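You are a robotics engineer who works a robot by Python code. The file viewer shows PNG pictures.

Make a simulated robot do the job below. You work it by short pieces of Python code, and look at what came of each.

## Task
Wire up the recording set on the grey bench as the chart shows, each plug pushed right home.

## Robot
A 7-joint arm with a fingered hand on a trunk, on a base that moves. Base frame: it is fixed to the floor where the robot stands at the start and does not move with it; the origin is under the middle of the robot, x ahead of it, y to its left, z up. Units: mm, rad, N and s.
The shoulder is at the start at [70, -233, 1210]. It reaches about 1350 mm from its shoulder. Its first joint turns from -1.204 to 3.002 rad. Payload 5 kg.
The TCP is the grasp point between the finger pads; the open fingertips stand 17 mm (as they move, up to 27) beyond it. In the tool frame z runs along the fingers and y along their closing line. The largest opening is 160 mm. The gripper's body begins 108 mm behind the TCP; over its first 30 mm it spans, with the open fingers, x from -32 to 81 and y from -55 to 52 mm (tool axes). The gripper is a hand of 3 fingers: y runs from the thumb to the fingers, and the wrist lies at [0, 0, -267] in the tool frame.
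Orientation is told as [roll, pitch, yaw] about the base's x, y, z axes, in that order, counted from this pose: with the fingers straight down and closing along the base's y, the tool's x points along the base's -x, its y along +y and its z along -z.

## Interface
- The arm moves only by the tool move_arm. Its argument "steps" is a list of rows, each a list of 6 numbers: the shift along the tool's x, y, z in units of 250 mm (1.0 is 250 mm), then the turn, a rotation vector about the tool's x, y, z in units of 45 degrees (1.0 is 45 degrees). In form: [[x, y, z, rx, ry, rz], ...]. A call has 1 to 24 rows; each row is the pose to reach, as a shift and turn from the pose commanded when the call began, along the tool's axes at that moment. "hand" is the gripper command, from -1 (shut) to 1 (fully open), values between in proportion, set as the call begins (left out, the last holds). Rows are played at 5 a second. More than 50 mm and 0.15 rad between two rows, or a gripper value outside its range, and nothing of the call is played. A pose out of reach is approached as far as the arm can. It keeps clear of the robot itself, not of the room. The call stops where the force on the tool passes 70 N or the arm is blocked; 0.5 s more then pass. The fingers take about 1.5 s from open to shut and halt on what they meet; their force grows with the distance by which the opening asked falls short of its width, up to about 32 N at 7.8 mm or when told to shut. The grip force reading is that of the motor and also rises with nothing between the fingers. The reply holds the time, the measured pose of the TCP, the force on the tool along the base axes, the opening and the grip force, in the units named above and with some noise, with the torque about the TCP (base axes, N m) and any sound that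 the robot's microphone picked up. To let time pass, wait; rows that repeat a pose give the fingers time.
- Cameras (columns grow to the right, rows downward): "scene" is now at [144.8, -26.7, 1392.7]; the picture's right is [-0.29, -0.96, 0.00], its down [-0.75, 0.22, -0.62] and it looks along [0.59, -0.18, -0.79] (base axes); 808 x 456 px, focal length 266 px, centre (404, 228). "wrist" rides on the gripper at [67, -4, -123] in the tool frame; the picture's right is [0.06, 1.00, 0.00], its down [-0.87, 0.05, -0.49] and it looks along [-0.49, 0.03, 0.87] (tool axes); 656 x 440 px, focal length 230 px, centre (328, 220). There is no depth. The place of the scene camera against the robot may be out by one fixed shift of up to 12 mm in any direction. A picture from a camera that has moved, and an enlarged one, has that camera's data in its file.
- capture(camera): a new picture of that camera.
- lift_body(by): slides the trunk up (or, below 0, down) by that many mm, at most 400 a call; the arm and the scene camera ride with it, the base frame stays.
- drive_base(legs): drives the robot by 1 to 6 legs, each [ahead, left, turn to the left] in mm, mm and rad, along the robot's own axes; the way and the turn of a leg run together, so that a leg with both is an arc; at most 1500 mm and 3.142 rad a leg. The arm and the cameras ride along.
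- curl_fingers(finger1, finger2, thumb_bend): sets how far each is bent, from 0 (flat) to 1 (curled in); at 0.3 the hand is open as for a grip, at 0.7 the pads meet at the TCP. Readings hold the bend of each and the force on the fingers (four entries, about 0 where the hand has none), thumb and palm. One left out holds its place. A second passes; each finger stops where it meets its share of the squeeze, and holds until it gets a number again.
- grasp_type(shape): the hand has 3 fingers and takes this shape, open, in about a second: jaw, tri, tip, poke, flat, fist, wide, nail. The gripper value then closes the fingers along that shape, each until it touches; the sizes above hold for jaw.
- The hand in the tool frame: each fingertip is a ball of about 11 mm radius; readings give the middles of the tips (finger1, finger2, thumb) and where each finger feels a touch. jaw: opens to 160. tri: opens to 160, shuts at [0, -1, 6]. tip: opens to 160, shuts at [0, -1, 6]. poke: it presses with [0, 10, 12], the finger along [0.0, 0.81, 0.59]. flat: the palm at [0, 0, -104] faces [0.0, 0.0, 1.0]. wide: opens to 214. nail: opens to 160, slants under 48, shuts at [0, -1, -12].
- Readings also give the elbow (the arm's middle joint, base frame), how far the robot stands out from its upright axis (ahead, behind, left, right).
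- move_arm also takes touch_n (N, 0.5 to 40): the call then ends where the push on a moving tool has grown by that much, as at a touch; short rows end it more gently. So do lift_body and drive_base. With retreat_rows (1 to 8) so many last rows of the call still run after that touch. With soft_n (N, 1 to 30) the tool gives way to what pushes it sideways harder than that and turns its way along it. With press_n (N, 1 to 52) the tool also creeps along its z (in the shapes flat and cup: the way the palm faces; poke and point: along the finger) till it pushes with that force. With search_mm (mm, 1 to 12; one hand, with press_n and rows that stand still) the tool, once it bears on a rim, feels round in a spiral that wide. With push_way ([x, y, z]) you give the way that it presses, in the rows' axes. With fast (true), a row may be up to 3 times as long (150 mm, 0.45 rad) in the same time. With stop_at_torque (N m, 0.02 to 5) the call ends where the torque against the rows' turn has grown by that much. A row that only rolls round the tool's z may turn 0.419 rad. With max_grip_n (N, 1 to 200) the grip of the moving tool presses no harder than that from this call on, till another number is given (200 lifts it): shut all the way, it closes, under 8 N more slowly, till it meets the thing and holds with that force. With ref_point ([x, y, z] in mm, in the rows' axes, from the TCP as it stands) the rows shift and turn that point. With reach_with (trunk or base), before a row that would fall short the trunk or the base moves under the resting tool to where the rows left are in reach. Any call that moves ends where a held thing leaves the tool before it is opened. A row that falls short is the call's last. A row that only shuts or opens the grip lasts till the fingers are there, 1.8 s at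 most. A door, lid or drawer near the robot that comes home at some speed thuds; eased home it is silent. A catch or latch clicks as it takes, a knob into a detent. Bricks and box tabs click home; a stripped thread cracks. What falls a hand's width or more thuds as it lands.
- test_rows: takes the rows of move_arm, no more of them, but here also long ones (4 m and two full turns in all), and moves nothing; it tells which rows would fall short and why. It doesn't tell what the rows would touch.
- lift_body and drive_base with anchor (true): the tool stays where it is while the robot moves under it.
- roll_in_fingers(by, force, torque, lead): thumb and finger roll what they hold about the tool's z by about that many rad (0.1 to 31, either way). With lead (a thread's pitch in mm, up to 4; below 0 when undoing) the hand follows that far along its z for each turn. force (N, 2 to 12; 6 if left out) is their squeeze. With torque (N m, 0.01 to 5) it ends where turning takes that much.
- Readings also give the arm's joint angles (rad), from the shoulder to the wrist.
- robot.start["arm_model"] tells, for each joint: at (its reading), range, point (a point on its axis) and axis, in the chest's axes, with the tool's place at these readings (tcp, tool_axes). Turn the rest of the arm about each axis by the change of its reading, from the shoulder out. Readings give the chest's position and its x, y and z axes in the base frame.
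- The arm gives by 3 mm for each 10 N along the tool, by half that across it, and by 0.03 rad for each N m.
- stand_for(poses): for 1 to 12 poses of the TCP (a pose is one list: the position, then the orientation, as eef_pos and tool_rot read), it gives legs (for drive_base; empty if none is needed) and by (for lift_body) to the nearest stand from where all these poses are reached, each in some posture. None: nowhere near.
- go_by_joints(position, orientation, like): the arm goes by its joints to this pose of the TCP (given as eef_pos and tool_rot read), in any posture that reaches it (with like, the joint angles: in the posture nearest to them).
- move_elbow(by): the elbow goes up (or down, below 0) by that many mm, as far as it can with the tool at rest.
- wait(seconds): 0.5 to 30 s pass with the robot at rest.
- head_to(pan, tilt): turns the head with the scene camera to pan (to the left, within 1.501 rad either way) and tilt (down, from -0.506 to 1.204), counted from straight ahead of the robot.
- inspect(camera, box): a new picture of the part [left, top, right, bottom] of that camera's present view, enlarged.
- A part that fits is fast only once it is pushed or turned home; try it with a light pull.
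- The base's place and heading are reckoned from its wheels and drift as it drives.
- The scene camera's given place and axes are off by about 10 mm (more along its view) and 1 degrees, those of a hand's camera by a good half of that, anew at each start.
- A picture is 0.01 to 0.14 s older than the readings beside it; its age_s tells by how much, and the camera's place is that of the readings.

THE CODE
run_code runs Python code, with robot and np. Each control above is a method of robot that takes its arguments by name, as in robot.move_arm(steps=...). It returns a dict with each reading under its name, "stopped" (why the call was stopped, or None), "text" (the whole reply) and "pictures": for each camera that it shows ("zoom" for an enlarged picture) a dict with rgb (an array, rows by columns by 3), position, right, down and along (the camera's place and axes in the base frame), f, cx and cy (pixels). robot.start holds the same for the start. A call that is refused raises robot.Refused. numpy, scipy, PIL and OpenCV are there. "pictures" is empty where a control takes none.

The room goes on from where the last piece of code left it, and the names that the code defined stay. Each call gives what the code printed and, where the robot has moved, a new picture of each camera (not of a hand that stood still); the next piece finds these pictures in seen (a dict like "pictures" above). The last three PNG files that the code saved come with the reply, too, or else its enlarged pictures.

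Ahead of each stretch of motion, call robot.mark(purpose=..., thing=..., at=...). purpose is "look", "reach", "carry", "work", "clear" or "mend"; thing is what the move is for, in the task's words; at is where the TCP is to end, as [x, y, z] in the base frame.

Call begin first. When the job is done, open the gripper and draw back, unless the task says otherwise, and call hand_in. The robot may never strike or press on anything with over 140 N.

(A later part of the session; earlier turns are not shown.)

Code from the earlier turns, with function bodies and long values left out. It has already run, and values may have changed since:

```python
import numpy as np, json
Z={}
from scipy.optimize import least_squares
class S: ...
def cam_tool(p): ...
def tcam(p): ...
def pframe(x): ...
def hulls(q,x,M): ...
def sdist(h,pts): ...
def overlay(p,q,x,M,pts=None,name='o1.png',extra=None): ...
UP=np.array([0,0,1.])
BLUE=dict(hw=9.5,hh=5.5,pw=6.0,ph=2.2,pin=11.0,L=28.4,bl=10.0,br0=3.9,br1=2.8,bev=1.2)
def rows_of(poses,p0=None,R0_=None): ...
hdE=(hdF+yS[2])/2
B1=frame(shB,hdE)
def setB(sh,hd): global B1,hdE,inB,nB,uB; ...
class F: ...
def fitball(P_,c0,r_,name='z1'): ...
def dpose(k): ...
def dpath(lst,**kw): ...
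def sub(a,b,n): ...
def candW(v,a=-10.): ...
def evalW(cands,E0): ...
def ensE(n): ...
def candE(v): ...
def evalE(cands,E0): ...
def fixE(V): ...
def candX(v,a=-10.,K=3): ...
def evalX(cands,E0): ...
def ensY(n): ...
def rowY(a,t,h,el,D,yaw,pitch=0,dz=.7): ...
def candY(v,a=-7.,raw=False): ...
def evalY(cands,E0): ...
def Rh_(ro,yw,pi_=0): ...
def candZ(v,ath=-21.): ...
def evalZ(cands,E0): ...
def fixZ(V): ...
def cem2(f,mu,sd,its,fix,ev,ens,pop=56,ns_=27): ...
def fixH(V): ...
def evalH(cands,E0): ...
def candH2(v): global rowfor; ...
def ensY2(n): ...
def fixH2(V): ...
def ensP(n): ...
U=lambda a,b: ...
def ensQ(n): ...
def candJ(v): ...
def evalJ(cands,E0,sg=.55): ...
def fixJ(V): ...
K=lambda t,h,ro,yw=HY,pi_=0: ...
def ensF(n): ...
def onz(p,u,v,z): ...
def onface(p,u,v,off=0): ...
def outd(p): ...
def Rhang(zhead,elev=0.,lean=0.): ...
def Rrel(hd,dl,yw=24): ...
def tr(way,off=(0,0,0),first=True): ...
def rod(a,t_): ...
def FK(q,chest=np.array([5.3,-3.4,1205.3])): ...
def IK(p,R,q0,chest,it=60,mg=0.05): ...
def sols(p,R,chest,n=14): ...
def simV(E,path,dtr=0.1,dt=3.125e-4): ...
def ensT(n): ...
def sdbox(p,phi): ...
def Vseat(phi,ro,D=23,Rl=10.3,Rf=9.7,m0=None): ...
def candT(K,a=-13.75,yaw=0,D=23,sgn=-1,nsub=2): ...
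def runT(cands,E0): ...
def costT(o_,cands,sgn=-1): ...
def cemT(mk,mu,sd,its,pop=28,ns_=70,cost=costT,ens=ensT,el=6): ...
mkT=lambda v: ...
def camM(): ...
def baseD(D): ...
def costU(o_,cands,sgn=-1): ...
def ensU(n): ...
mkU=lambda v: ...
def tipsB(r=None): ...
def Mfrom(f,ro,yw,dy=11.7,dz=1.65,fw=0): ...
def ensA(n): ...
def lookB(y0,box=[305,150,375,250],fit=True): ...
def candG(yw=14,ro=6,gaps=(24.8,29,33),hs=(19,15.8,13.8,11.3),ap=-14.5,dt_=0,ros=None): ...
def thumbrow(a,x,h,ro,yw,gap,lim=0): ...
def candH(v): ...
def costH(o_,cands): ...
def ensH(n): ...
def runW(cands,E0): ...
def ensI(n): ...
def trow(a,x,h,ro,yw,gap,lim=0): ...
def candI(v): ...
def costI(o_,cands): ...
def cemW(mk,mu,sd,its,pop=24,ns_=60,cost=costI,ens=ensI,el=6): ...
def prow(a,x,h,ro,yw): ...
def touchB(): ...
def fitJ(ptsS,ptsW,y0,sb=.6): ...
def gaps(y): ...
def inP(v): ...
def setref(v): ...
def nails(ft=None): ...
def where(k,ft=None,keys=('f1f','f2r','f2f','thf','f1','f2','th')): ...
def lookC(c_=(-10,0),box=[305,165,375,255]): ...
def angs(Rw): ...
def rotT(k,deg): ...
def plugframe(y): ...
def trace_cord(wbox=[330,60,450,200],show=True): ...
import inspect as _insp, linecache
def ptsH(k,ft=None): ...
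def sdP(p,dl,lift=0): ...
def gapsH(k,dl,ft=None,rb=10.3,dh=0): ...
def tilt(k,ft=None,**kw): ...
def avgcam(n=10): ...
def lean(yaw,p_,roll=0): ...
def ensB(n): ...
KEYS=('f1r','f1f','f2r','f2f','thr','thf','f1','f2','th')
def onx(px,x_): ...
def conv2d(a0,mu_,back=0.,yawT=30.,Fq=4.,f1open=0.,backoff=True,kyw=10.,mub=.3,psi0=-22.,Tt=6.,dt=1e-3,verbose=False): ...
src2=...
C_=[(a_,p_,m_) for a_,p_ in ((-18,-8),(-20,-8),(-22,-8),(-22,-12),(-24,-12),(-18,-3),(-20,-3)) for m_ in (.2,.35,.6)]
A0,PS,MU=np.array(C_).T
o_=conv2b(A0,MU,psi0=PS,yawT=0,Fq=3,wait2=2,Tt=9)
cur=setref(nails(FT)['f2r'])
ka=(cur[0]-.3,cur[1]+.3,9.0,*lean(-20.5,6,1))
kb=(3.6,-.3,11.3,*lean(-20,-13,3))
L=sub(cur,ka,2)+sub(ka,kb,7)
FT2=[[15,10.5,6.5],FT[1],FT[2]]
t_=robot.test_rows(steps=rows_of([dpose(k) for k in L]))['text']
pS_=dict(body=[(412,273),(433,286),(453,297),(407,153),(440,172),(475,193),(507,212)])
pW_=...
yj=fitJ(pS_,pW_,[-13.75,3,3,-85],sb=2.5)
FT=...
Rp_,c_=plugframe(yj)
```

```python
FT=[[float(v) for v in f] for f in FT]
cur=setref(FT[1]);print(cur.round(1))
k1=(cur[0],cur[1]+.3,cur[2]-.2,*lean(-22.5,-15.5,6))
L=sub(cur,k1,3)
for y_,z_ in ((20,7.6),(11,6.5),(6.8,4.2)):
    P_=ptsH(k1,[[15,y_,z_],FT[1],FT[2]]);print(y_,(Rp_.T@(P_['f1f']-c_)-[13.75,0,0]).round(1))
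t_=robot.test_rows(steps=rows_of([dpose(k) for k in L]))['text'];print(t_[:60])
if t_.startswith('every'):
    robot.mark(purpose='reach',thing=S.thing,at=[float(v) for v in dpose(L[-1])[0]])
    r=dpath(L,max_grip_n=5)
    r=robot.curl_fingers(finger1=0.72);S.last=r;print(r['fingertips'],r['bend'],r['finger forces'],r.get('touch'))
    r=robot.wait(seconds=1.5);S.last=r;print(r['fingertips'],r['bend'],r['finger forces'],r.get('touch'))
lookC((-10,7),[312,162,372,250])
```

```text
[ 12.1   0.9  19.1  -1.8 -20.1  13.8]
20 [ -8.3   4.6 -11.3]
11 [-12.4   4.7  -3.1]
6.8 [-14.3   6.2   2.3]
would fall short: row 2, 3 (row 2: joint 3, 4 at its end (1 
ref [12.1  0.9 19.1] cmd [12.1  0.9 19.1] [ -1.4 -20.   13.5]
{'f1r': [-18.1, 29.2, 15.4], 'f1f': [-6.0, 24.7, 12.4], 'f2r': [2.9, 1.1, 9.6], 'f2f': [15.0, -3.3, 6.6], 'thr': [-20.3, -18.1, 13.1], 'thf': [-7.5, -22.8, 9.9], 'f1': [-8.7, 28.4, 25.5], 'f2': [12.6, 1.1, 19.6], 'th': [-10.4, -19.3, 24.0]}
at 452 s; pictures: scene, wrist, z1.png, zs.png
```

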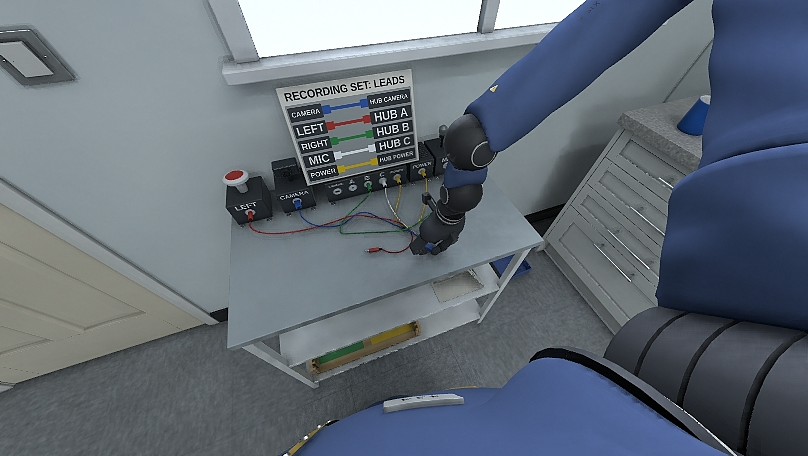

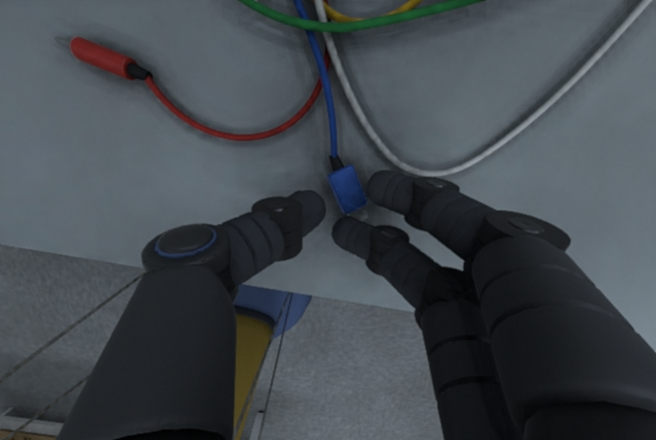

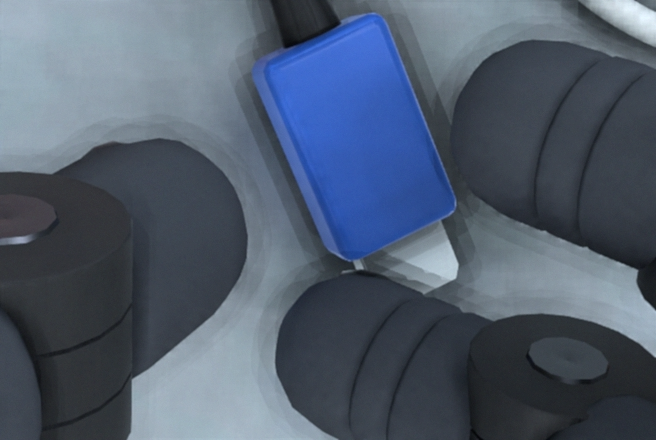

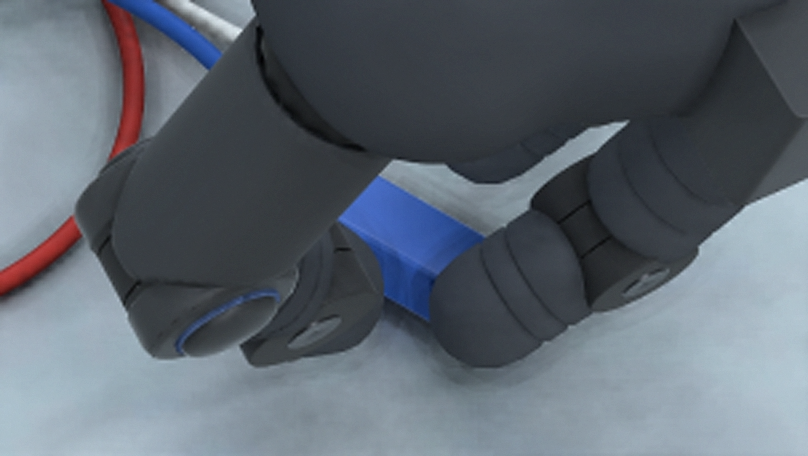

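```python
robot.mark(purpose='reach',thing=S.thing,at=[float(v) for v in S.p])
r=robot.curl_fingers(finger1=0.712);S.last=r;print(r['fingertips'],r['bend'],r['finger forces'],r.get('touch'))
lookC((-10,7),[312,162,372,250])
```

```text
[[15.1, 12.7, 6.3], [-15.3, 8.9, 4.7], [-0.2, -18.2, 4.3]] [0.69, 0.71, 0.67] [0.0, 0.1, 0.1, 0.0, 0.0, 0.0] None
ref [12.   1.  19.1] cmd [12.1  0.9 19.1] [ -1.4 -20.   13.4]
{'f1r': [-23.7, 15.8, 14.8], 'f1f': [-11.7, 11.3, 11.8], 'f2r': [2.8, 1.2, 9.6], 'f2f': [14.9, -3.3, 6.6], 'thr': [-20.4, -18.0, 13.1], 'thf': [-7.6, -22.8, 9.9], 'f1': [-14.3, 15.1, 24.8], 'f2': [12.5, 1.1, 19.6], 'th': [-10.5, -19.3, 24.0]}
at 453 s; pictures: scene, wrist, z1.png, zs.png
```

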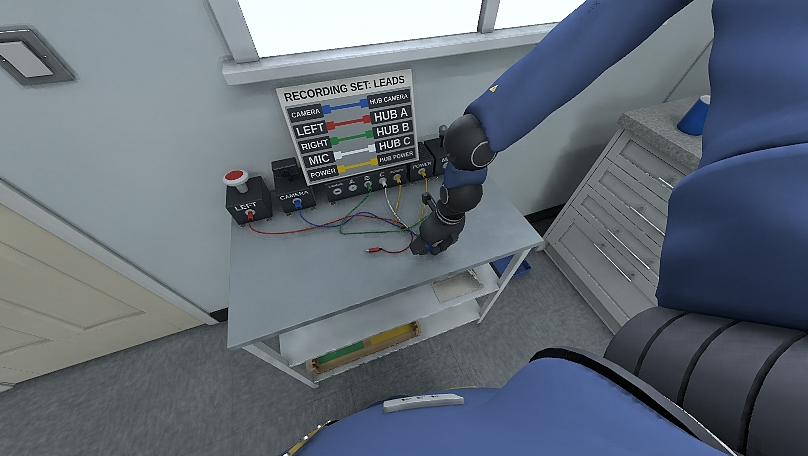

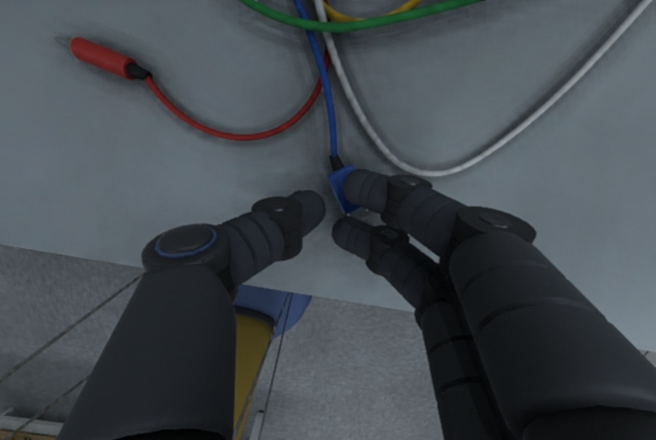

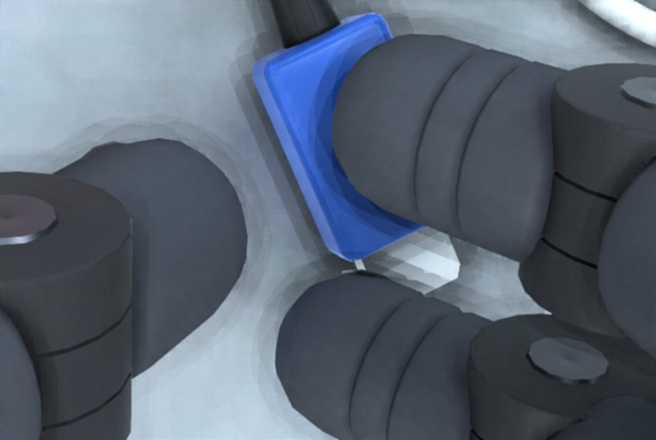

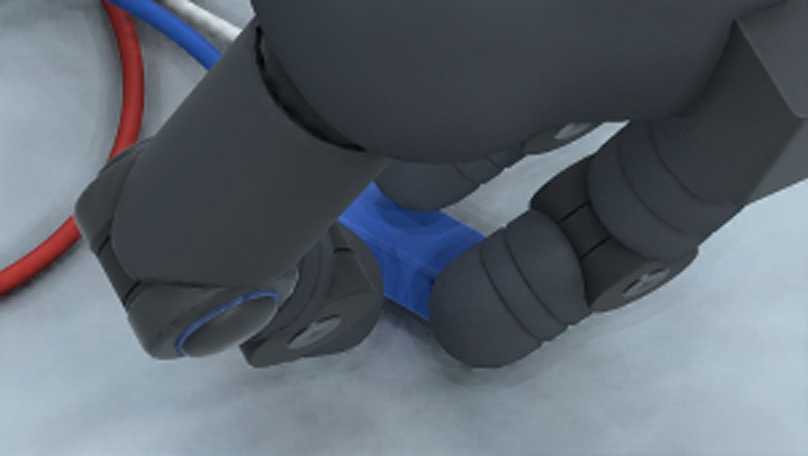

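```python
setB(B1(0.8,-8.7,0),hdE+6.2)
FT=[[15,9.2,6.3],FT[1],FT[2]]
cur=setref(nails(FT)['f1f']);print(cur.round(1))
ka=(cur[0],cur[1]-.1,11.0,*lean(-25,-8,0));kb=(cur[0],cur[1]-.2,9.3,*lean(-21,-2.5,0))
L=sub(cur,ka,3)+sub(ka,kb,3);print(np.round(kb,1),where(kb,FT,keys=KEYS))
t_=robot.test_rows(steps=rows_of([dpose(k) for k in L]))['text'];print(t_[:60])
if t_.startswith('every'):
    robot.mark(purpose='reach',thing=S.thing,at=[float(v) for v in dpose(L[-1])[0]])
    r=dpath(L,max_grip_n=3)
lookC((-10,0),[312,162,372,250])
```

```text
[-13.9   0.2  11.9  -1.9 -26.3  14.1]
[-13.9   0.    9.3  -1.  -21.    2.7] f1r[-26.2   4.7   9.8] f1f[-13.9   0.    9.3] f2r[ 1.6 -6.7  9.6] f2f[ 13.9 -11.5   9.1] thr[-21.4 -23.5   8.2] thf[ -8.4 -28.5   7.7] f1[-18.4   5.1  21.4] f2[ 9.4 -6.2 21.2] th[-13.6 -24.2  20.8]
every row is in reach
fingertips at the last pose, as now be
None [0.0, 0.0, 0.0, 0.1, 0.0, 0.0] None tips [[15.2, 8.3, 6.0], [-15.3, 8.9, 4.7], [-0.2, -18.2, 4.3]] w 15.7 F [0.7, -0.6, -0.4] meas-cmd [-0.5  0.5 -0.5]
ref [-12.9  -2.3  10.7] cmd [-13.9   0.    9.3] [ -1.  -20.9   2.4]
{'f1r': [-25.8, 1.4, 11.5], 'f1f': [-13.5, -3.3, 11.1], 'f2r': [3.0, -8.8, 11.7], 'f2f': [15.3, -13.5, 11.2], 'thr': [-20.8, -27.6, 12.1], 'thf': [-7.7, -32.6, 11.6], 'f1': [-18.0, 2.0, 23.1], 'f2': [10.7, -8.3, 23.3], 'th': [-13.0, -28.2, 24.7]}
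at 455 s; pictures: scene, wrist, z1.png, zs.png
```

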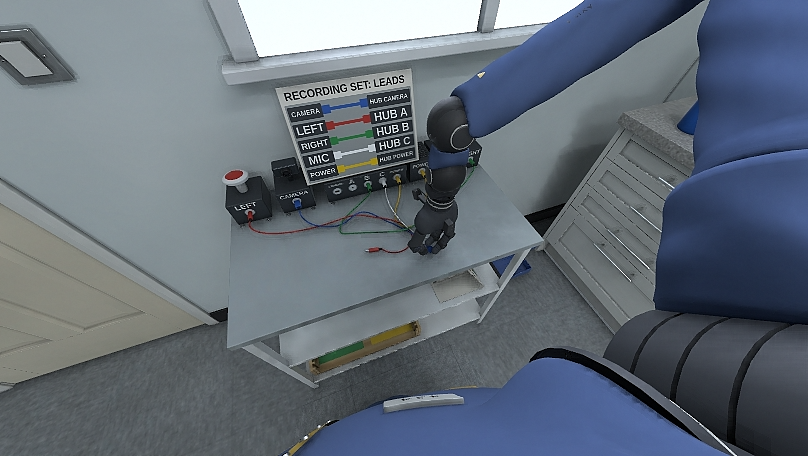

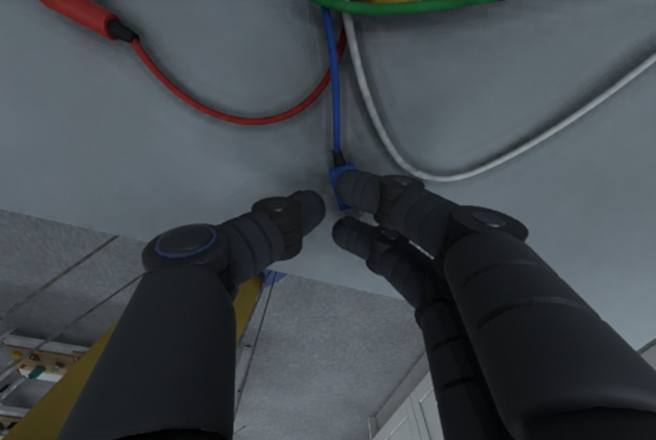

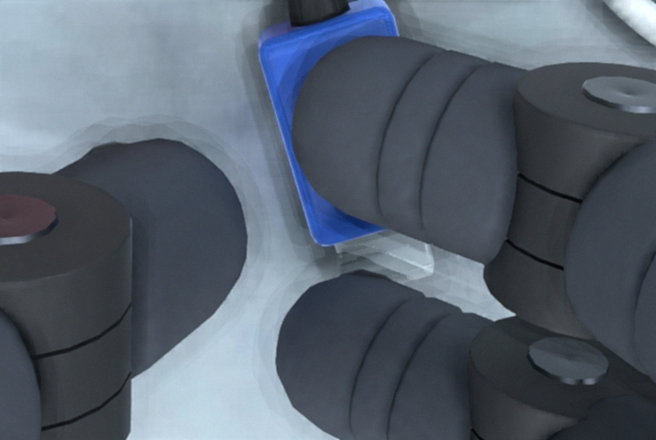

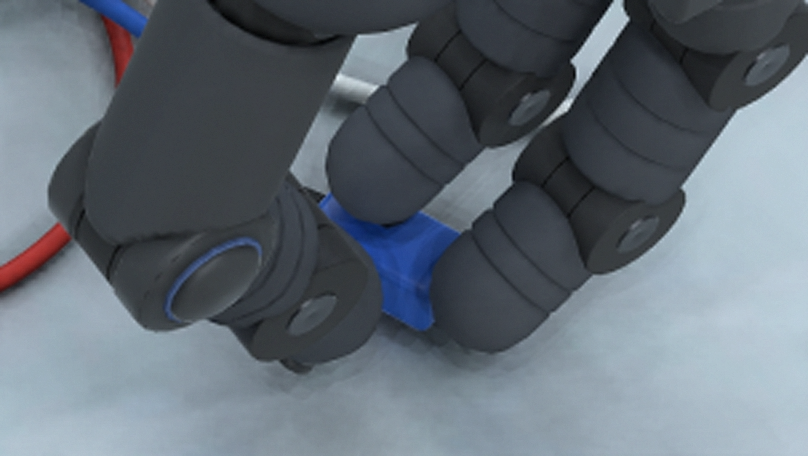

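```python
PI0=2
pS_=dict(body=[(385,312),(405,323),(423,331),(432,326),(320,206),(330,194),(422,212),(440,223),(457,233)])
pW_=dict(body=[(259,48),(263,34),(285,25),(352,3),(385,3),(394,16),(399,33),(275,115),(295,185),(312,238),(323,245),(352,238),(380,231)],pin=[(335,250),(341,270),(428,245),(433,262),(430,275),(410,281)],boot=[(289,5),(292,20),(349,8)])
yj=fitJ(pS_,pW_,[-13.75,-1,-2,-88],sb=2.5)
FT=[[float(v) for v in fitball([(293,130),(300,92),(325,58),(360,39),(300,172),(325,205)],[15,6.5,4.5],10.3)[0]],FT[1],FT[2]];print(FT)
Rp_,c_=plugframe(yj);print('nose',(c_+Rp_@[13.75,0,0]).round(1),'tail',(c_+Rp_@[-13.75,0,0]).round(1))
def inplug(FT_,keys=KEYS):
    for nm in keys: print(nm,'a, up, far',(Rp_.T@(inP(nails(FT_)[nm])-c_)-[13.75,0,0]).round(1),end=' | ')
    print()
inplug(FT)
```

```text
mid a,t [-13.9  -1.8] dhd -1.5 PHI -89.6 lift,pitch [0.5 6.1] scene off [ 1.3 -0.1] cost 4.5
[[15.0, 8.3, 5.1], [-15.0, 8.6, 5.3], [0.0, -16.4, 6.7]]
nose [-0.3 -2.1  8.8] tail [-27.6  -1.4   5.9]
f1r a, up, far [-24.8   6.3  -2.8] | f1f a, up, far [-12.5   4.5   1.6] | f2r a, up, far [3.3 1.9 6.8] | f2f a, up, far [15.6  0.1 11.2] | thr a, up, far [-19.3   2.8  24.2] | thf a, up, far [-6.2  0.8 28.9] | f1 a, up, far [-15.9  17.   -3.5] | f2 a, up, far [12.2 12.7  6.1] | th a, up, far [-10.2  14.5  24.7] |
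at 455 s; pictures: o2.png, o1.png
```

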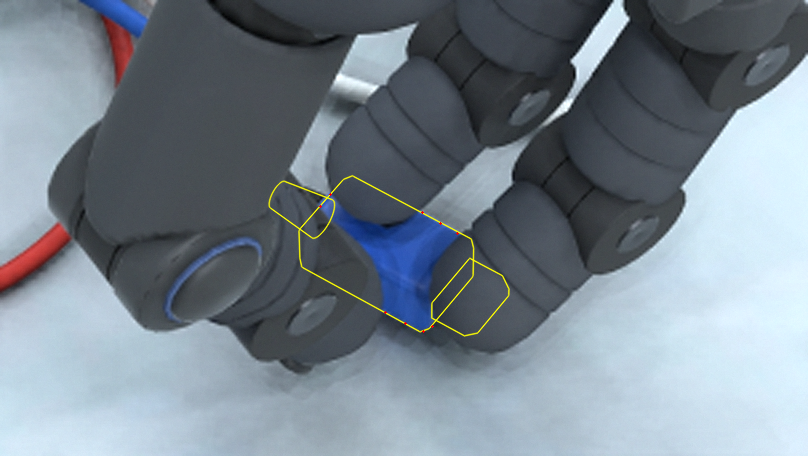

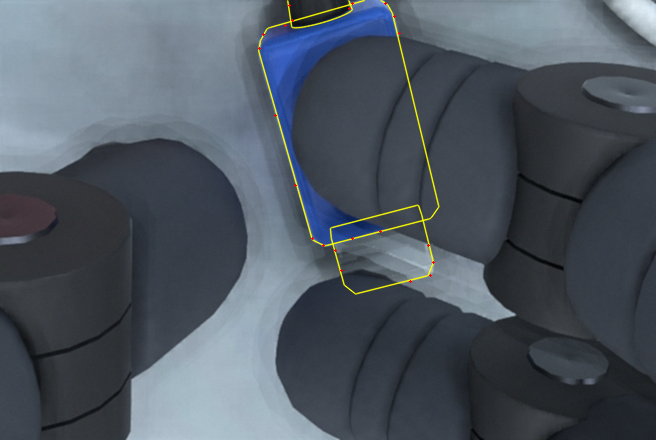

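```python
setB(B1(-0.2,2.1,0),hdE-1.5)
cur=setref(nails(FT)['f1f']);print(cur.round(1))
F.pos[2]=cur[2]=12.3
k0=(cur[0],cur[1],10.3,*cur[3:]);k1=(cur[0]-1.5,-.8,10.0,*lean(22,-2.5,0))
L=sub(cur,k0,2)+[k0]+sub(k0,k1,12)+[k1];print(np.round(k1,1),where(k1,FT,keys=KEYS))
t_=robot.test_rows(steps=rows_of([dpose(k) for k in L]))['text'];print(t_[:60])
if t_.startswith('every'):
    robot.mark(purpose='reach',thing=S.thing,at=[float(v) for v in dpose(L[-1])[0]])
    r=dpath(L,press_n=3.5)
lookC((-10,0),[312,162,372,250])
```

```text
[-13.   -1.6  12.   -1.  -19.5   2.7]
[-14.5  -0.8  10.    1.   22.    2.7] f1r[-26.7  -5.7  10.5] f1f[-14.5  -0.8  10. ] f2r[0.9 5.8 9.1] f2f[13.1 10.8  8.6] thr[ -4.5 -22.1   7. ] thf[  8.5 -16.8   6.4] f1[-21.3  -0.3  22.2] f2[ 6.4 11.2 20.8] th[  1.8 -17.6  19.6]
every row is in reach
fingertips at the last pose, as now be
None [3.4, 0.3, 0.0, 0.0, 0.0, 0.0] [[8.6, 2.0, 14.7], [-9.1, 7.6, 17.2], None] tips [[15.0, 5.1, 2.7], [-15.3, 8.9, 4.7], [-0.2, -18.2, 4.3]] w 12.9 F [0.8, -0.5, 3.9] meas-cmd [0. 0. 0.]
ref [-14.   -0.9   9.1] cmd [-14.5  -0.8  10. ] [ 1.1 22.   2.5]
{'f1r': [-24.6, -9.7, 11.9], 'f1f': [-12.4, -4.7, 11.5], 'f2r': [1.5, 6.2, 8.9], 'f2f': [13.8, 11.2, 8.4], 'thr': [-3.1, -23.8, 8.4], 'thf': [9.9, -18.5, 7.9], 'f1': [-19.6, -3.4, 23.7], 'f2': [7.0, 11.5, 20.6], 'th': [3.2, -19.3, 21.1]}
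  touch f1 [-13.   -3.9  10.5]
  touch f2 [1.2 8.  7.4]
at 458 s; pictures: scene, wrist, z1.png, zs.png
```

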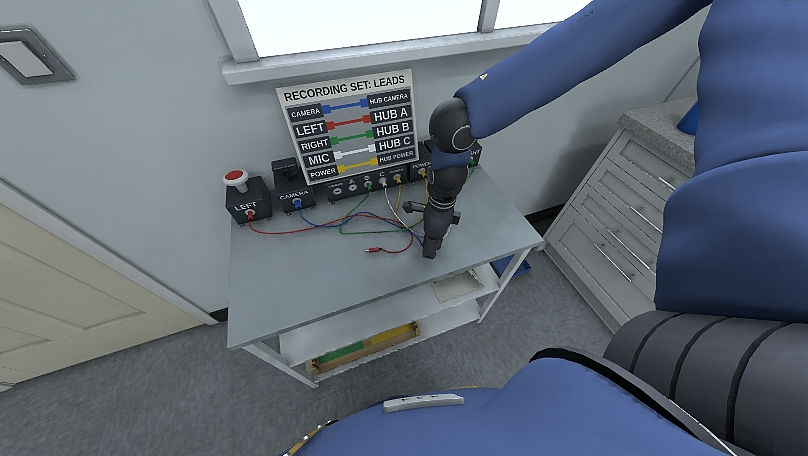

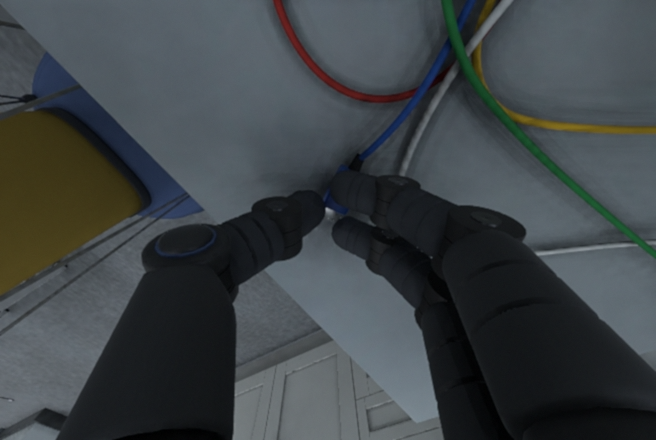

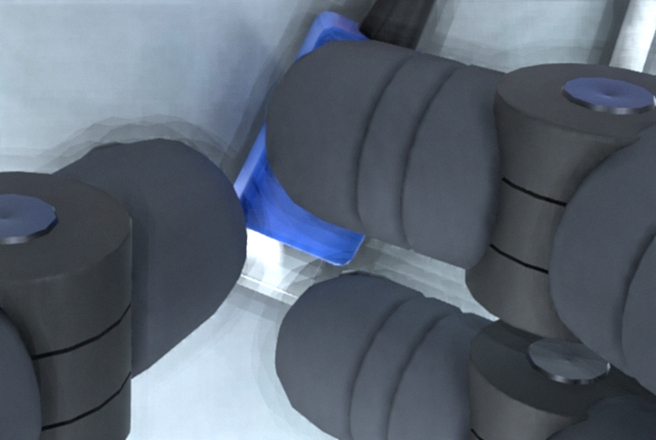

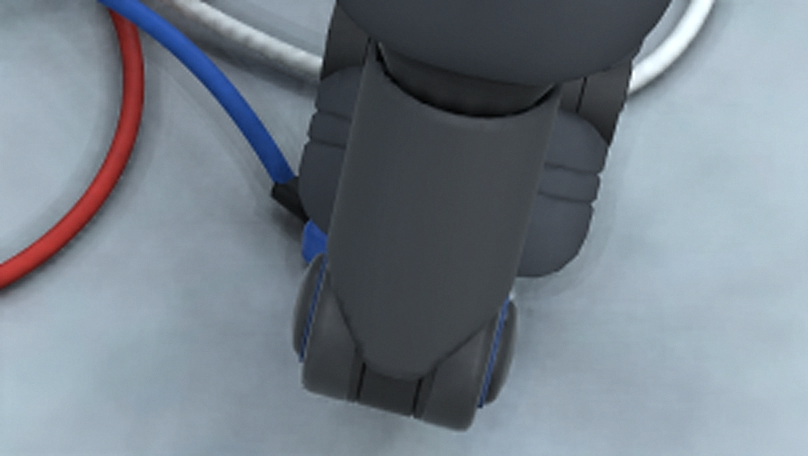

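```python
PI0=0
pS_=dict(body=[(302,250),(305,232),(311,222)],boot=[(271,195),(276,184),(290,210)])
pW_=dict(body=[(318,17),(327,11),(345,15),(358,23),(305,40),(296,60),(263,126),(248,157),(234,186),(247,230),(290,246),(340,264),(351,261),(362,237)],pin=[(240,283),(262,292),(290,302)],boot=[(361,24),(378,4),(419,42),(428,20),(434,3)])
yj=fitJ(pS_,pW_,[-13.75,-1,-2,-90],sb=2.5)
FT=[[float(v) for v in fitball([(265,130),(272,95),(297,60),(332,42),(272,170),(297,205)],[15,5,2.7],10.3)[0]],FT[1],FT[2]];print(FT)
Rp_,c_=plugframe(yj);print('nose',(c_+Rp_@[13.75,0,0]).round(1),'tail',(c_+Rp_@[-13.75,0,0]).round(1))
inplug(FT)
for v in S.last['touch']:
    if v is not None: print('touch',(Rp_.T@(inP(v)-c_)-[13.75,0,0]).round(1))
```

```text
mid a,t [-13.6  -1.6] dhd 0.6 PHI -92.6 lift,pitch [ 1.6 -1.6] scene off [ 1.6 -0.1] cost 6.3
[[15.0, 5.3, 3.9], [-15.0, 8.6, 5.3], [0.0, -16.4, 6.7]]
nose [ 0.2 -1.4  7.4] tail [-27.3  -1.7   8.2]
f1r a, up, far [-25.1   3.    7.6] | f1f a, up, far [-12.8   2.6   2.8] | f2r a, up, far [ 1.2  0.6 -7.2] | f2f a, up, far [ 13.5   0.3 -12. ] | thr a, up, far [-4.4 -0.5 20.7] | thf a, up, far [ 8.7 -0.9 15.6] | f1 a, up, far [-20.3  14.6   1. ] | f2 a, up, far [  6.4  12.2 -13. ] | th a, up, far [ 1.6 12.1 15.8] | 
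touch [-13.3   3.7   2.1]
touch [ 1.1  0.5 -9.4]
at 458 s; pictures: o2.png, o1.png
```

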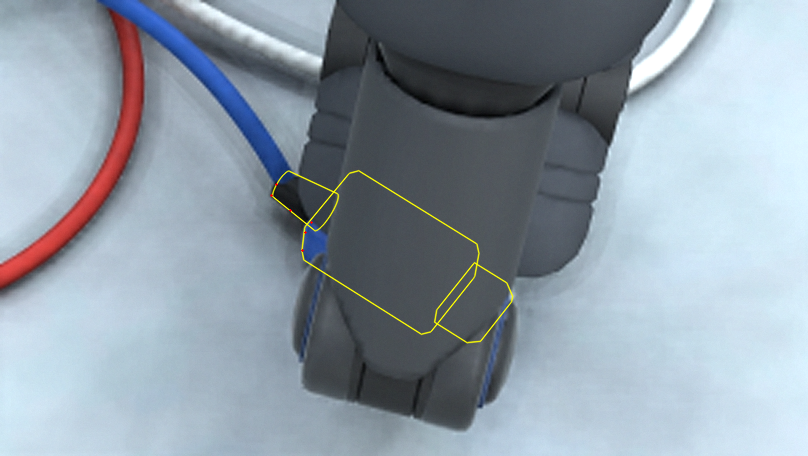

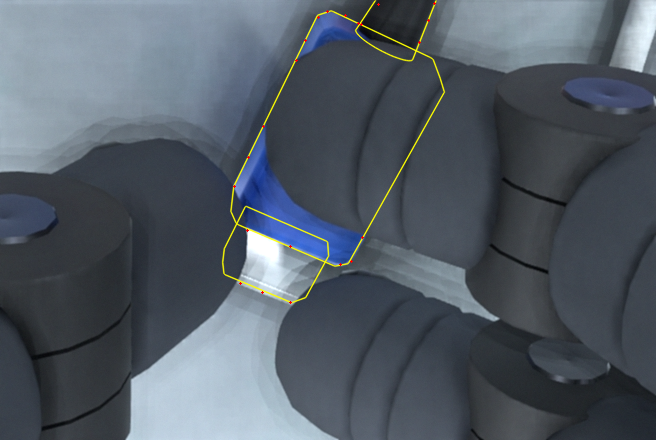

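```python
def fitFlat(ptsW,y0,dz=0.,pit=0.,name='z1'):
    """plug lying flat on the bench (nose up by pit about its tail edge): a,t,dhd from the wrist picture"""
    pW=Z[name];cp,cR=cam_tool(pW);qW=tcam(pW);cp=cp+UP*(.9+dz)
    def X(y):
        hd=np.radians(hdE+y[2]);pi_=np.radians(pit);u=np.array([np.cos(hd)*np.cos(pi_),np.sin(hd)*np.cos(pi_),np.sin(pi_)]);sh=B1(y[0],-y[1],5.5+12.5*abs(np.sin(pi_)))+13.75*u;ut=cR.T@u
        x=np.r_[cR.T@(sh-cp),np.arctan2(-ut[1],-ut[0]),np.arcsin(ut[2]),0.];_,_,n,w=pframe(x);d=cR.T@np.array([np.sin(hd),-np.cos(hd),0]);x[5]=np.arctan2(d@w,d@n);return x
    def f(y):
        hw_=hulls(qW,X(y),BLUE);return np.concatenate([sdist(hw_[k],np.array(v,float))/2 for k,v in ptsW.items()])
    y0=np.array(y0,float);s=least_squares(lambda d:f(y0+d-100),np.full(3,100.),diff_step=5e-4,loss='soft_l1');y=y0+s.x-100;overlay(pW,qW,X(y),BLUE,ptsW)
    print('flat fit: mid a,t',y[:2].round(1),'dhd',y[2].round(1),'cost',round(s.cost,1));return y
def reframe(y):
    hd2=hdE+y[2];u2=np.array([np.cos(np.radians(hd2)),np.sin(np.radians(hd2)),0]);setB(B1(y[0],-y[1],0)+13.75*u2,hd2)
yf=fitFlat(pW_,[-13,-1,0],dz=-.4);reframe(yf)
cur=setref([8.5,1.8,14.9]);print(cur.round(1));F.pos[2]=cur[2]=11.
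robot.mark(purpose='reach',thing=S.thing,at=[float(v) for v in S.p])
r=robot.curl_fingers(finger2=0.655,thumb_bend=0.648);r=robot.wait(seconds=1.5);S.last=r;print(r['fingertips'],r['bend'],r['finger forces'],r.get('touch'))
FT=[[15,5.2,3.1],[-15,20,7.3],[0,-21.5,7.2]]
k1=(-22.6,-2.8,11,*lean(21,-12,0));L=sub(cur,k1,12)+[k1];print(np.round(k1,1),where(k1,FT,keys=KEYS))
t_=robot.test_rows(steps=rows_of([dpose(k) for k in L]))['text'];print(t_[:60])
if t_.startswith('every') and r['finger forces'][0]>1.5 and r['fingertips'][1][1]>12:
    robot.mark(purpose='reach',thing=S.thing,at=[float(v) for v in dpose(L[-1])[0]])
    r=dpath(L,press_n=3.5)
lookC((-10,0),[312,166,372,254])
```

```text
flat fit: mid a,t [-12.9  -1.1] dhd 0.1 cost 5.7
[-13.6  -3.   11.2   1.1  21.9   2.6]
[[15.0, 5.1, 2.7], [-15.1, 10.2, 4.5], [0.2, -23.2, 5.1]] [0.72, 0.71, 0.65] [3.4, 0.6, 0.1, 0.1, 0.0, 0.0] [[8.6, 2.3, 15.8], [-8.5, 6.5, 16.5], None]
[-22.6  -2.8  11.    4.6  20.5  12.8] f1r[-34.4  -8.1  13.4] f1f[-22.3  -3.4  10.8] f2r[-13.6  18.1   4.7] f2f[-1.6 22.8  2.1] thr[-13.4 -25.9   3.7] thf[ -0.7 -20.9   1. ] f1[-27.3  -2.   24.1] f2[-5.9 22.6 15.2] th[ -5.1 -21.5  15.1]
every row is in reach
fingertips at the last pose, as now be
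ref [-13.8  -2.8  11.3] cmd [-13.6  -3.   11. ] [ 1.1 21.9  2.5]
{'f1r': [-25.6, -8.4, 12.0], 'f1f': [-13.4, -3.5, 11.6], 'f2r': [-0.2, 8.9, 9.2], 'f2f': [12.0, 13.8, 8.8], 'thr': [-2.6, -27.3, 7.6], 'thf': [10.4, -22.1, 7.1], 'f1': [-20.5, -2.2, 23.8], 'f2': [5.4, 13.8, 20.9], 'th': [3.7, -22.9, 20.3]}
  touch f1 [-14.1  -2.3   9.5]
  touch f2 [0.2 7.9 8.2]
at 461 s; pictures: scene, wrist, o1.png, z1.png, zs.png
```

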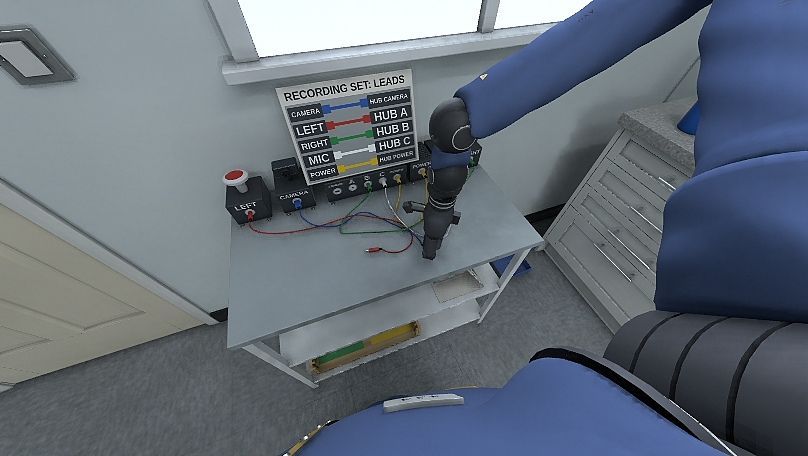

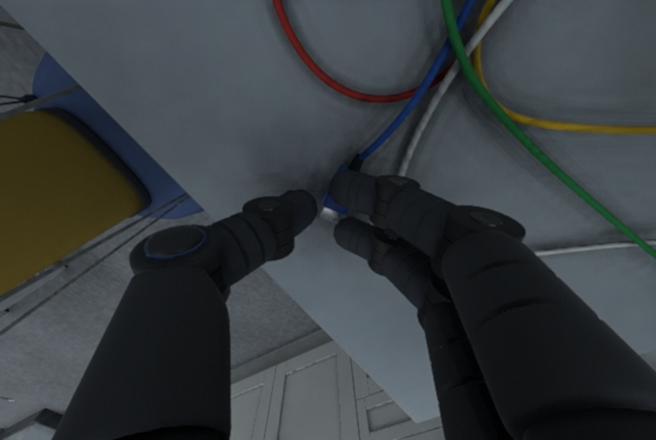

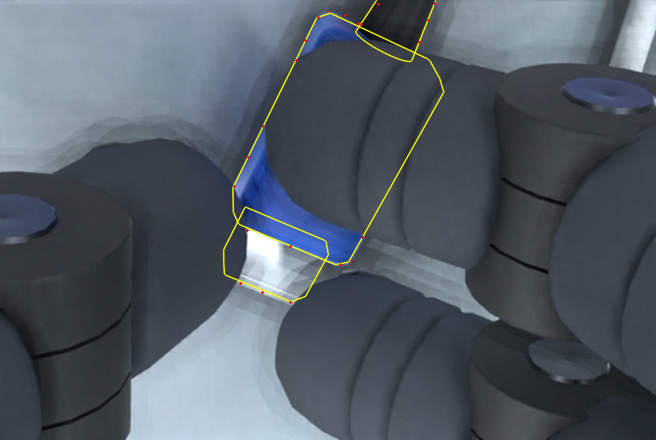

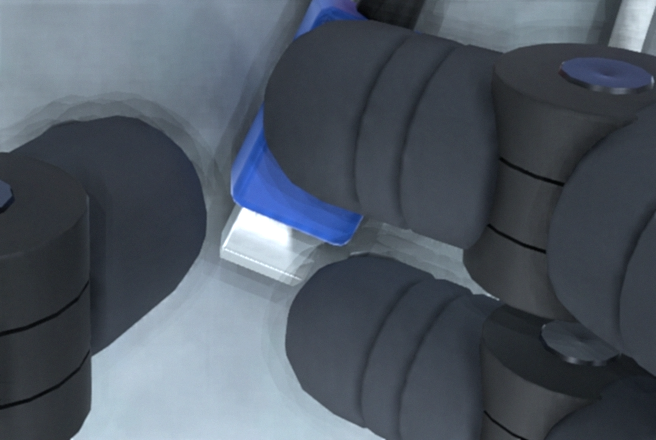

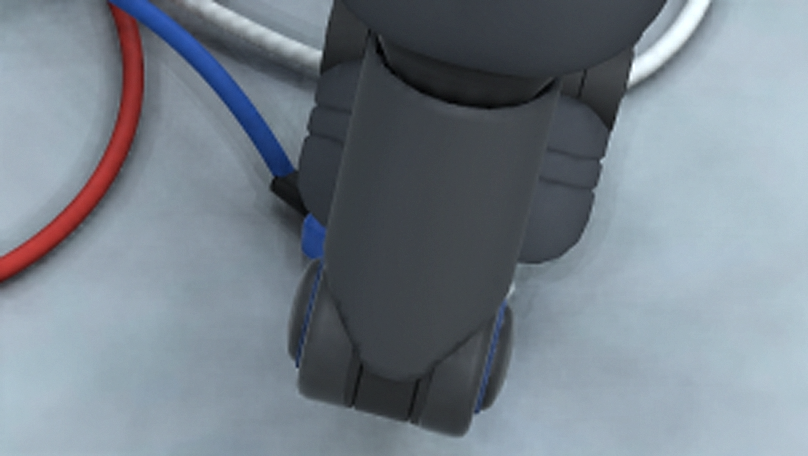

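```python
cur=setref([8.5,2.0,15.2]);F.pos[2]=cur[2]=11.
k1=cur+[1.2,1.2,.1,0,0,0];L=sub(cur,k1,2)+[tuple(k1)]
robot.mark(purpose='reach',thing=S.thing,at=[float(v) for v in dpose(L[-1])[0]])
r=dpath(L)
r=robot.curl_fingers(finger2=0.655);r=robot.wait(seconds=1.5);S.last=r;print(r['fingertips'],r['bend'],r['finger forces'],r.get('touch'))
lookC((-10,0),[312,166,372,254])
```

```text
stopped in row 3: the held thing left the tool; the commanded pose is now the measured one [2.2, 0.0, 0.0, 0.0, 0.0, 0.1] [[8.7, 1.5, 15.0], None, None] tips [[15.0, 5.1, 2.7], [-15.4, 11.1, 4.7], [0.1, -24.1, 5.9]] w 17.4 F [0.3, -0.3, 1.6] meas-cmd [0. 0. 0.]
[[15.0, 5.1, 2.7], [-15.5, 20.0, 6.3], [0.1, -24.1, 5.9]] [0.72, 0.65, 0.65] [1.1, 0.0, 0.0, 0.0, 0.0, 0.0] [[8.8, 2.0, 14.4], None, None]
ref [-13.3  -2.   10.5] cmd [-12.7  -1.4  11.1] [ 1.1 21.7  2.5]
{'f1r': [-25.0, -7.7, 11.6], 'f1f': [-12.8, -2.8, 11.1], 'f2r': [-3.1, 19.1, 7.1], 'f2f': [9.2, 24.0, 6.6], 'thr': [-1.7, -27.5, 6.3], 'thf': [11.3, -22.3, 5.8], 'f1': [-19.9, -1.5, 23.3], 'f2': [2.7, 23.6, 18.8], 'th': [4.6, -23.1, 19.0]}
  touch f1 [-13.5  -2.1  10.4]
at 465 s; pictures: scene, wrist, z1.png, zs.png
```

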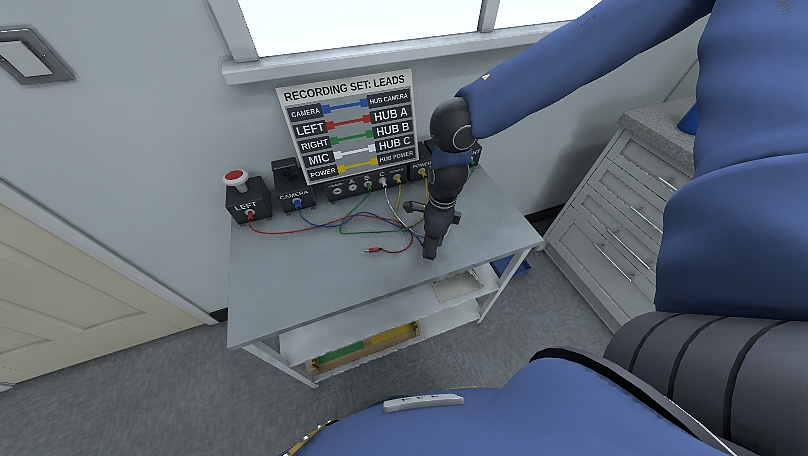

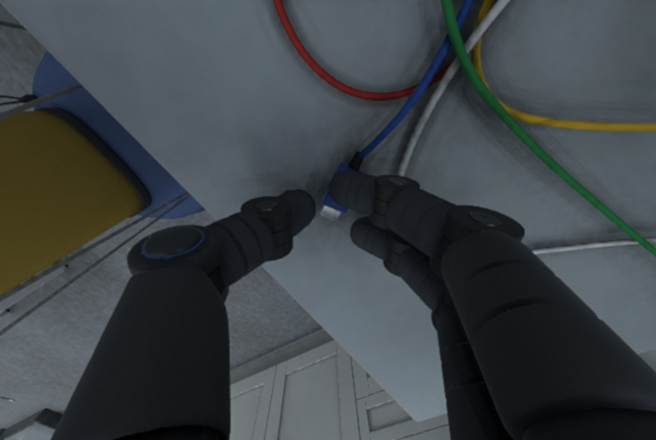

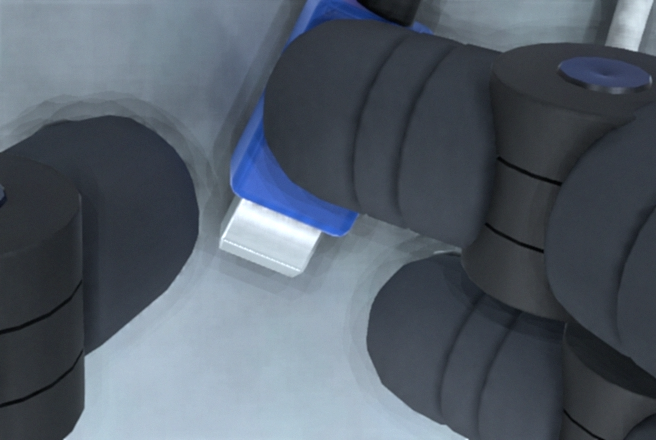

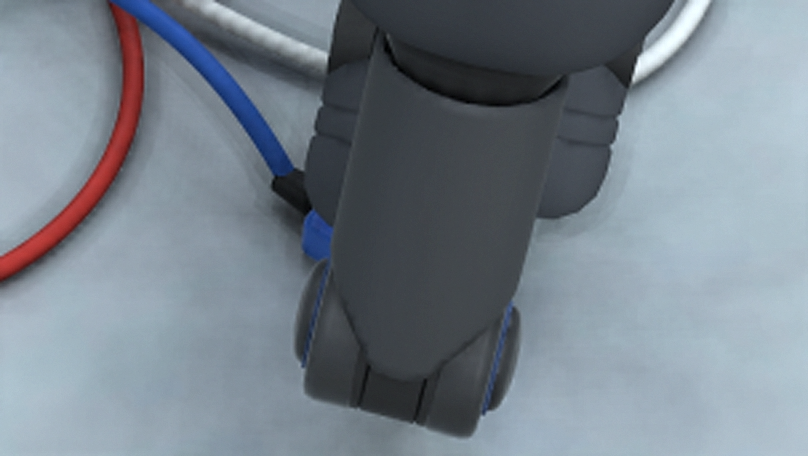

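```python
pW_=dict(body=[(305,3),(296,22),(288,42),(262,98),(246,130),(232,160),(230,184),(237,196),(290,217),(340,236),(349,232),(358,215),(420,24),(430,32)],pin=[(220,238),(222,250),(255,262),(293,277),(302,273),(312,250),(231,215)])
yf=fitFlat(pW_,[-13.75,0,0],dz=.3);reframe(yf)
cur=setref([8.6,1.8,14.9]);print(cur.round(1));F.pos[2]=cur[2]=11.
FT=[[15,5.2,3.1],[-15,20.5,7.3],[0,-22.5,7.2]]
k0=cur+[0,0,-.8,0,0,0]
k1=(-22.6,-2.8,10.2,*lean(21,-11,0));L=[tuple(k0)]*2+sub(k0,k1,12)+[k1];print(np.round(k1,1),where(np.array(k1)+[0,0,.8,0,0,0],FT,keys=KEYS))
t_=robot.test_rows(steps=rows_of([dpose(k) for k in L]))['text'];print(t_[:60])
if t_.startswith('every'):
    robot.mark(purpose='reach',thing=S.thing,at=[float(v) for v in dpose(L[-1])[0]])
    r=dpath(L,press_n=3.5)
lookC((-10,0),[312,170,372,258])
```

```text
flat fit: mid a,t [-14.    0.1] dhd 0.8 cost 7.3
[-13.1  -2.3  10.8   1.   20.9   2.6]
[-22.6  -2.8  10.2   4.2  20.6  11.8] f1r[-34.3  -8.1  13.2] f1f[-22.2  -3.3  10.8] f2r[-13.6  18.6   4.9] f2f[-1.5 23.3  2.5] thr[-12.9 -26.8   3.8] thf[ -0.  -21.8   1.3] f1[-27.4  -1.9  24. ] f2[-6.1 23.1 15.5] th[ -4.7 -22.4  15.4]
every row is in reach
fingertips at the last pose, as now be
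None [2.1, 0.0, 0.0, 0.0, 0.1, 0.1] [[9.4, -0.9, 12.6], None, None] tips [[14.9, 2.5, 2.2], [-15.5, 20.0, 6.3], [0.1, -24.1, 5.9]] w 15.2 F [0.7, -0.6, 1.6] meas-cmd [0. 0. 0.]
ref [-22.6  -3.5   8. ] cmd [-22.6  -2.8  10.2] [ 4.2 20.5 11.6]
{'f1r': [-32.9, -11.9, 10.8], 'f1f': [-20.7, -7.2, 8.5], 'f2r': [-12.8, 17.6, 2.8], 'f2f': [-0.6, 22.3, 0.5], 'thr': [-12.2, -29.0, 2.0], 'thf': [0.6, -24.0, -0.4], 'f1': [-26.2, -5.1, 21.7], 'f2': [-5.3, 22.1, 13.5], 'th': [-4.0, -24.7, 13.6]}
  touch f1 [-22.   -6.3   9.3]
at 468 s; pictures: scene, wrist, o1.png, z1.png, zs.png
```

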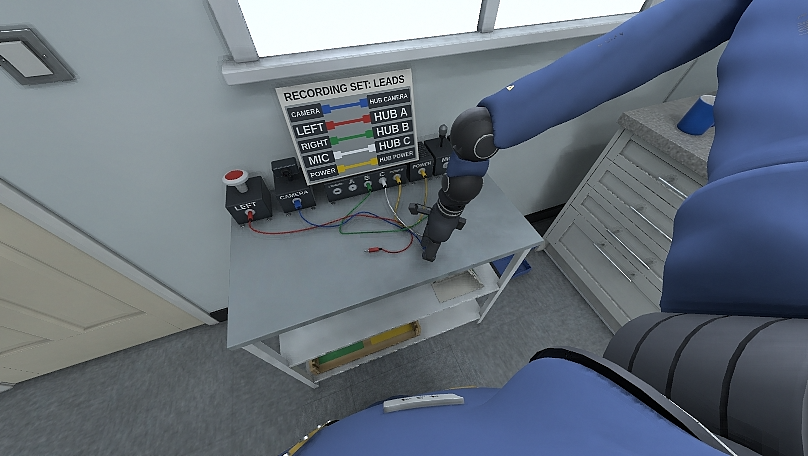

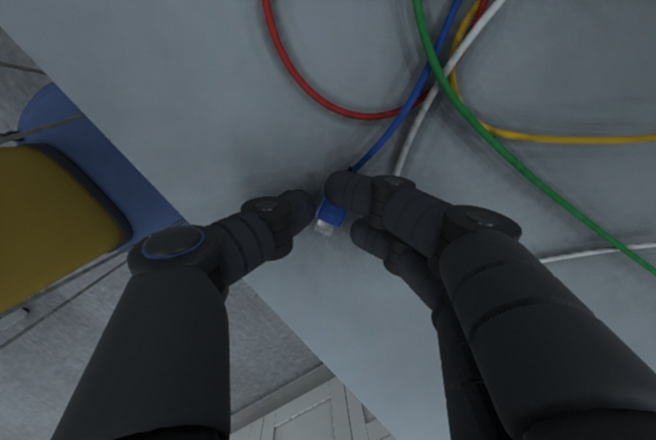

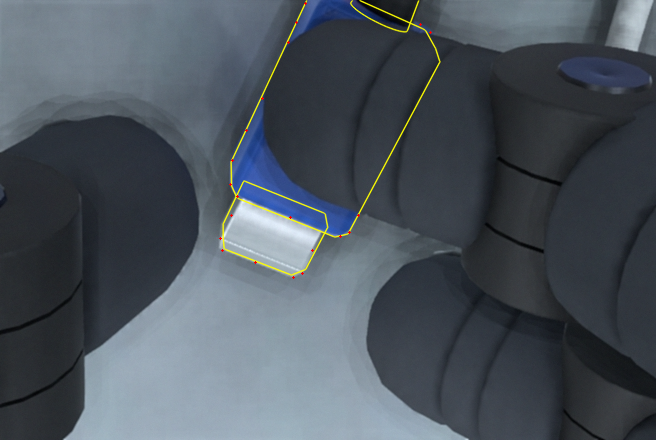

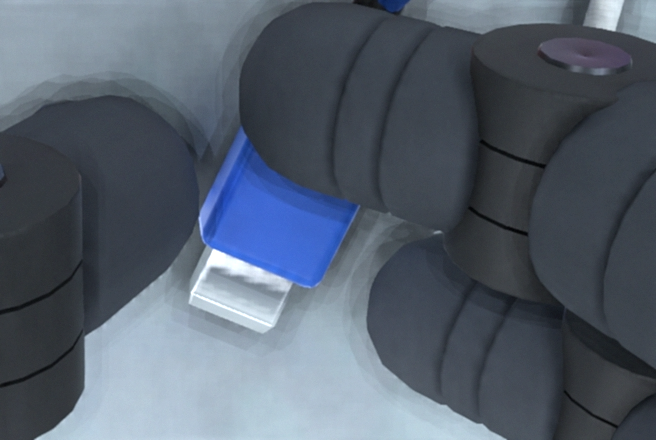

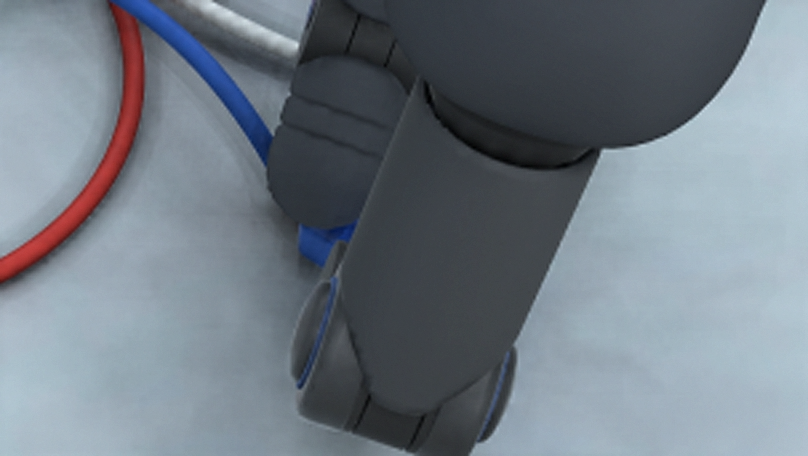

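```python
pW_=dict(body=[(241,130),(222,168),(201,210),(199,225),(204,241),(212,249),(262,269),(308,287),(318,285),(338,246),(358,207)],pin=[(198,265),(190,294),(193,306),(228,319),(263,332),(273,326),(283,306),(292,286)])
yf=fitFlat(pW_,[-13.75,0,0],dz=.8)
PI0=0;yj=fitJ(dict(body=[(299,230),(299,250),(310,260),(322,266)]),pW_,[*yf,-90],sb=2.5)
FT=[[float(v) for v in fitball(P_,c0,r_)[0]] for P_,c0,r_ in (([(239,90),(246,55),(271,20),(306,3),(246,130),(271,165)],[15,2.5,2],10.3),([(367,315),(374,282),(398,250),(432,233),(376,352),(398,380)],[-15,20,7],10.3),([(199,195),(193,155),(170,118),(138,99),(192,235),(170,268)],[0,-23,7],10.7))];print(FT)
for nm,v in nails(FT).items(): print(nm,(inP(v)+[-(yf[0]+13.75),-yf[1],.8]).round(1),end=' | ')
print('touch',(inP(S.last['touch'][0])+[-(yf[0]+13.75),-yf[1],.8]).round(1))
```

```text
flat fit: mid a,t [-14.5  -1.5] dhd -1.8 cost 2.8
mid a,t [-15.   -1.8] dhd -2.0 PHI -92.6 lift,pitch [-0.6  1.9] scene off [0.6 2.1] cost 2.4
[[15.0, 2.4, 3.3], [-15.0, 20.2, 6.2], [0.0, -22.1, 6.6]]
f1r [-32.4 -10.6  10.5] | f1f [-20.3  -5.9   8.2] | f2r [-12.6  19.1   3.8] | f2f [-0.4 23.8  1.5] | thr [-12.2 -25.6   2.2] | thf [  0.6 -20.6  -0.2] | f1 [-25.8  -3.8  21.4] | f2 [-5.1 23.6 14.5] | th [ -4.1 -21.3  13.8] | touch [-21.3  -4.8  11. ]
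at 468 s; pictures: o2.png, o1.png
```

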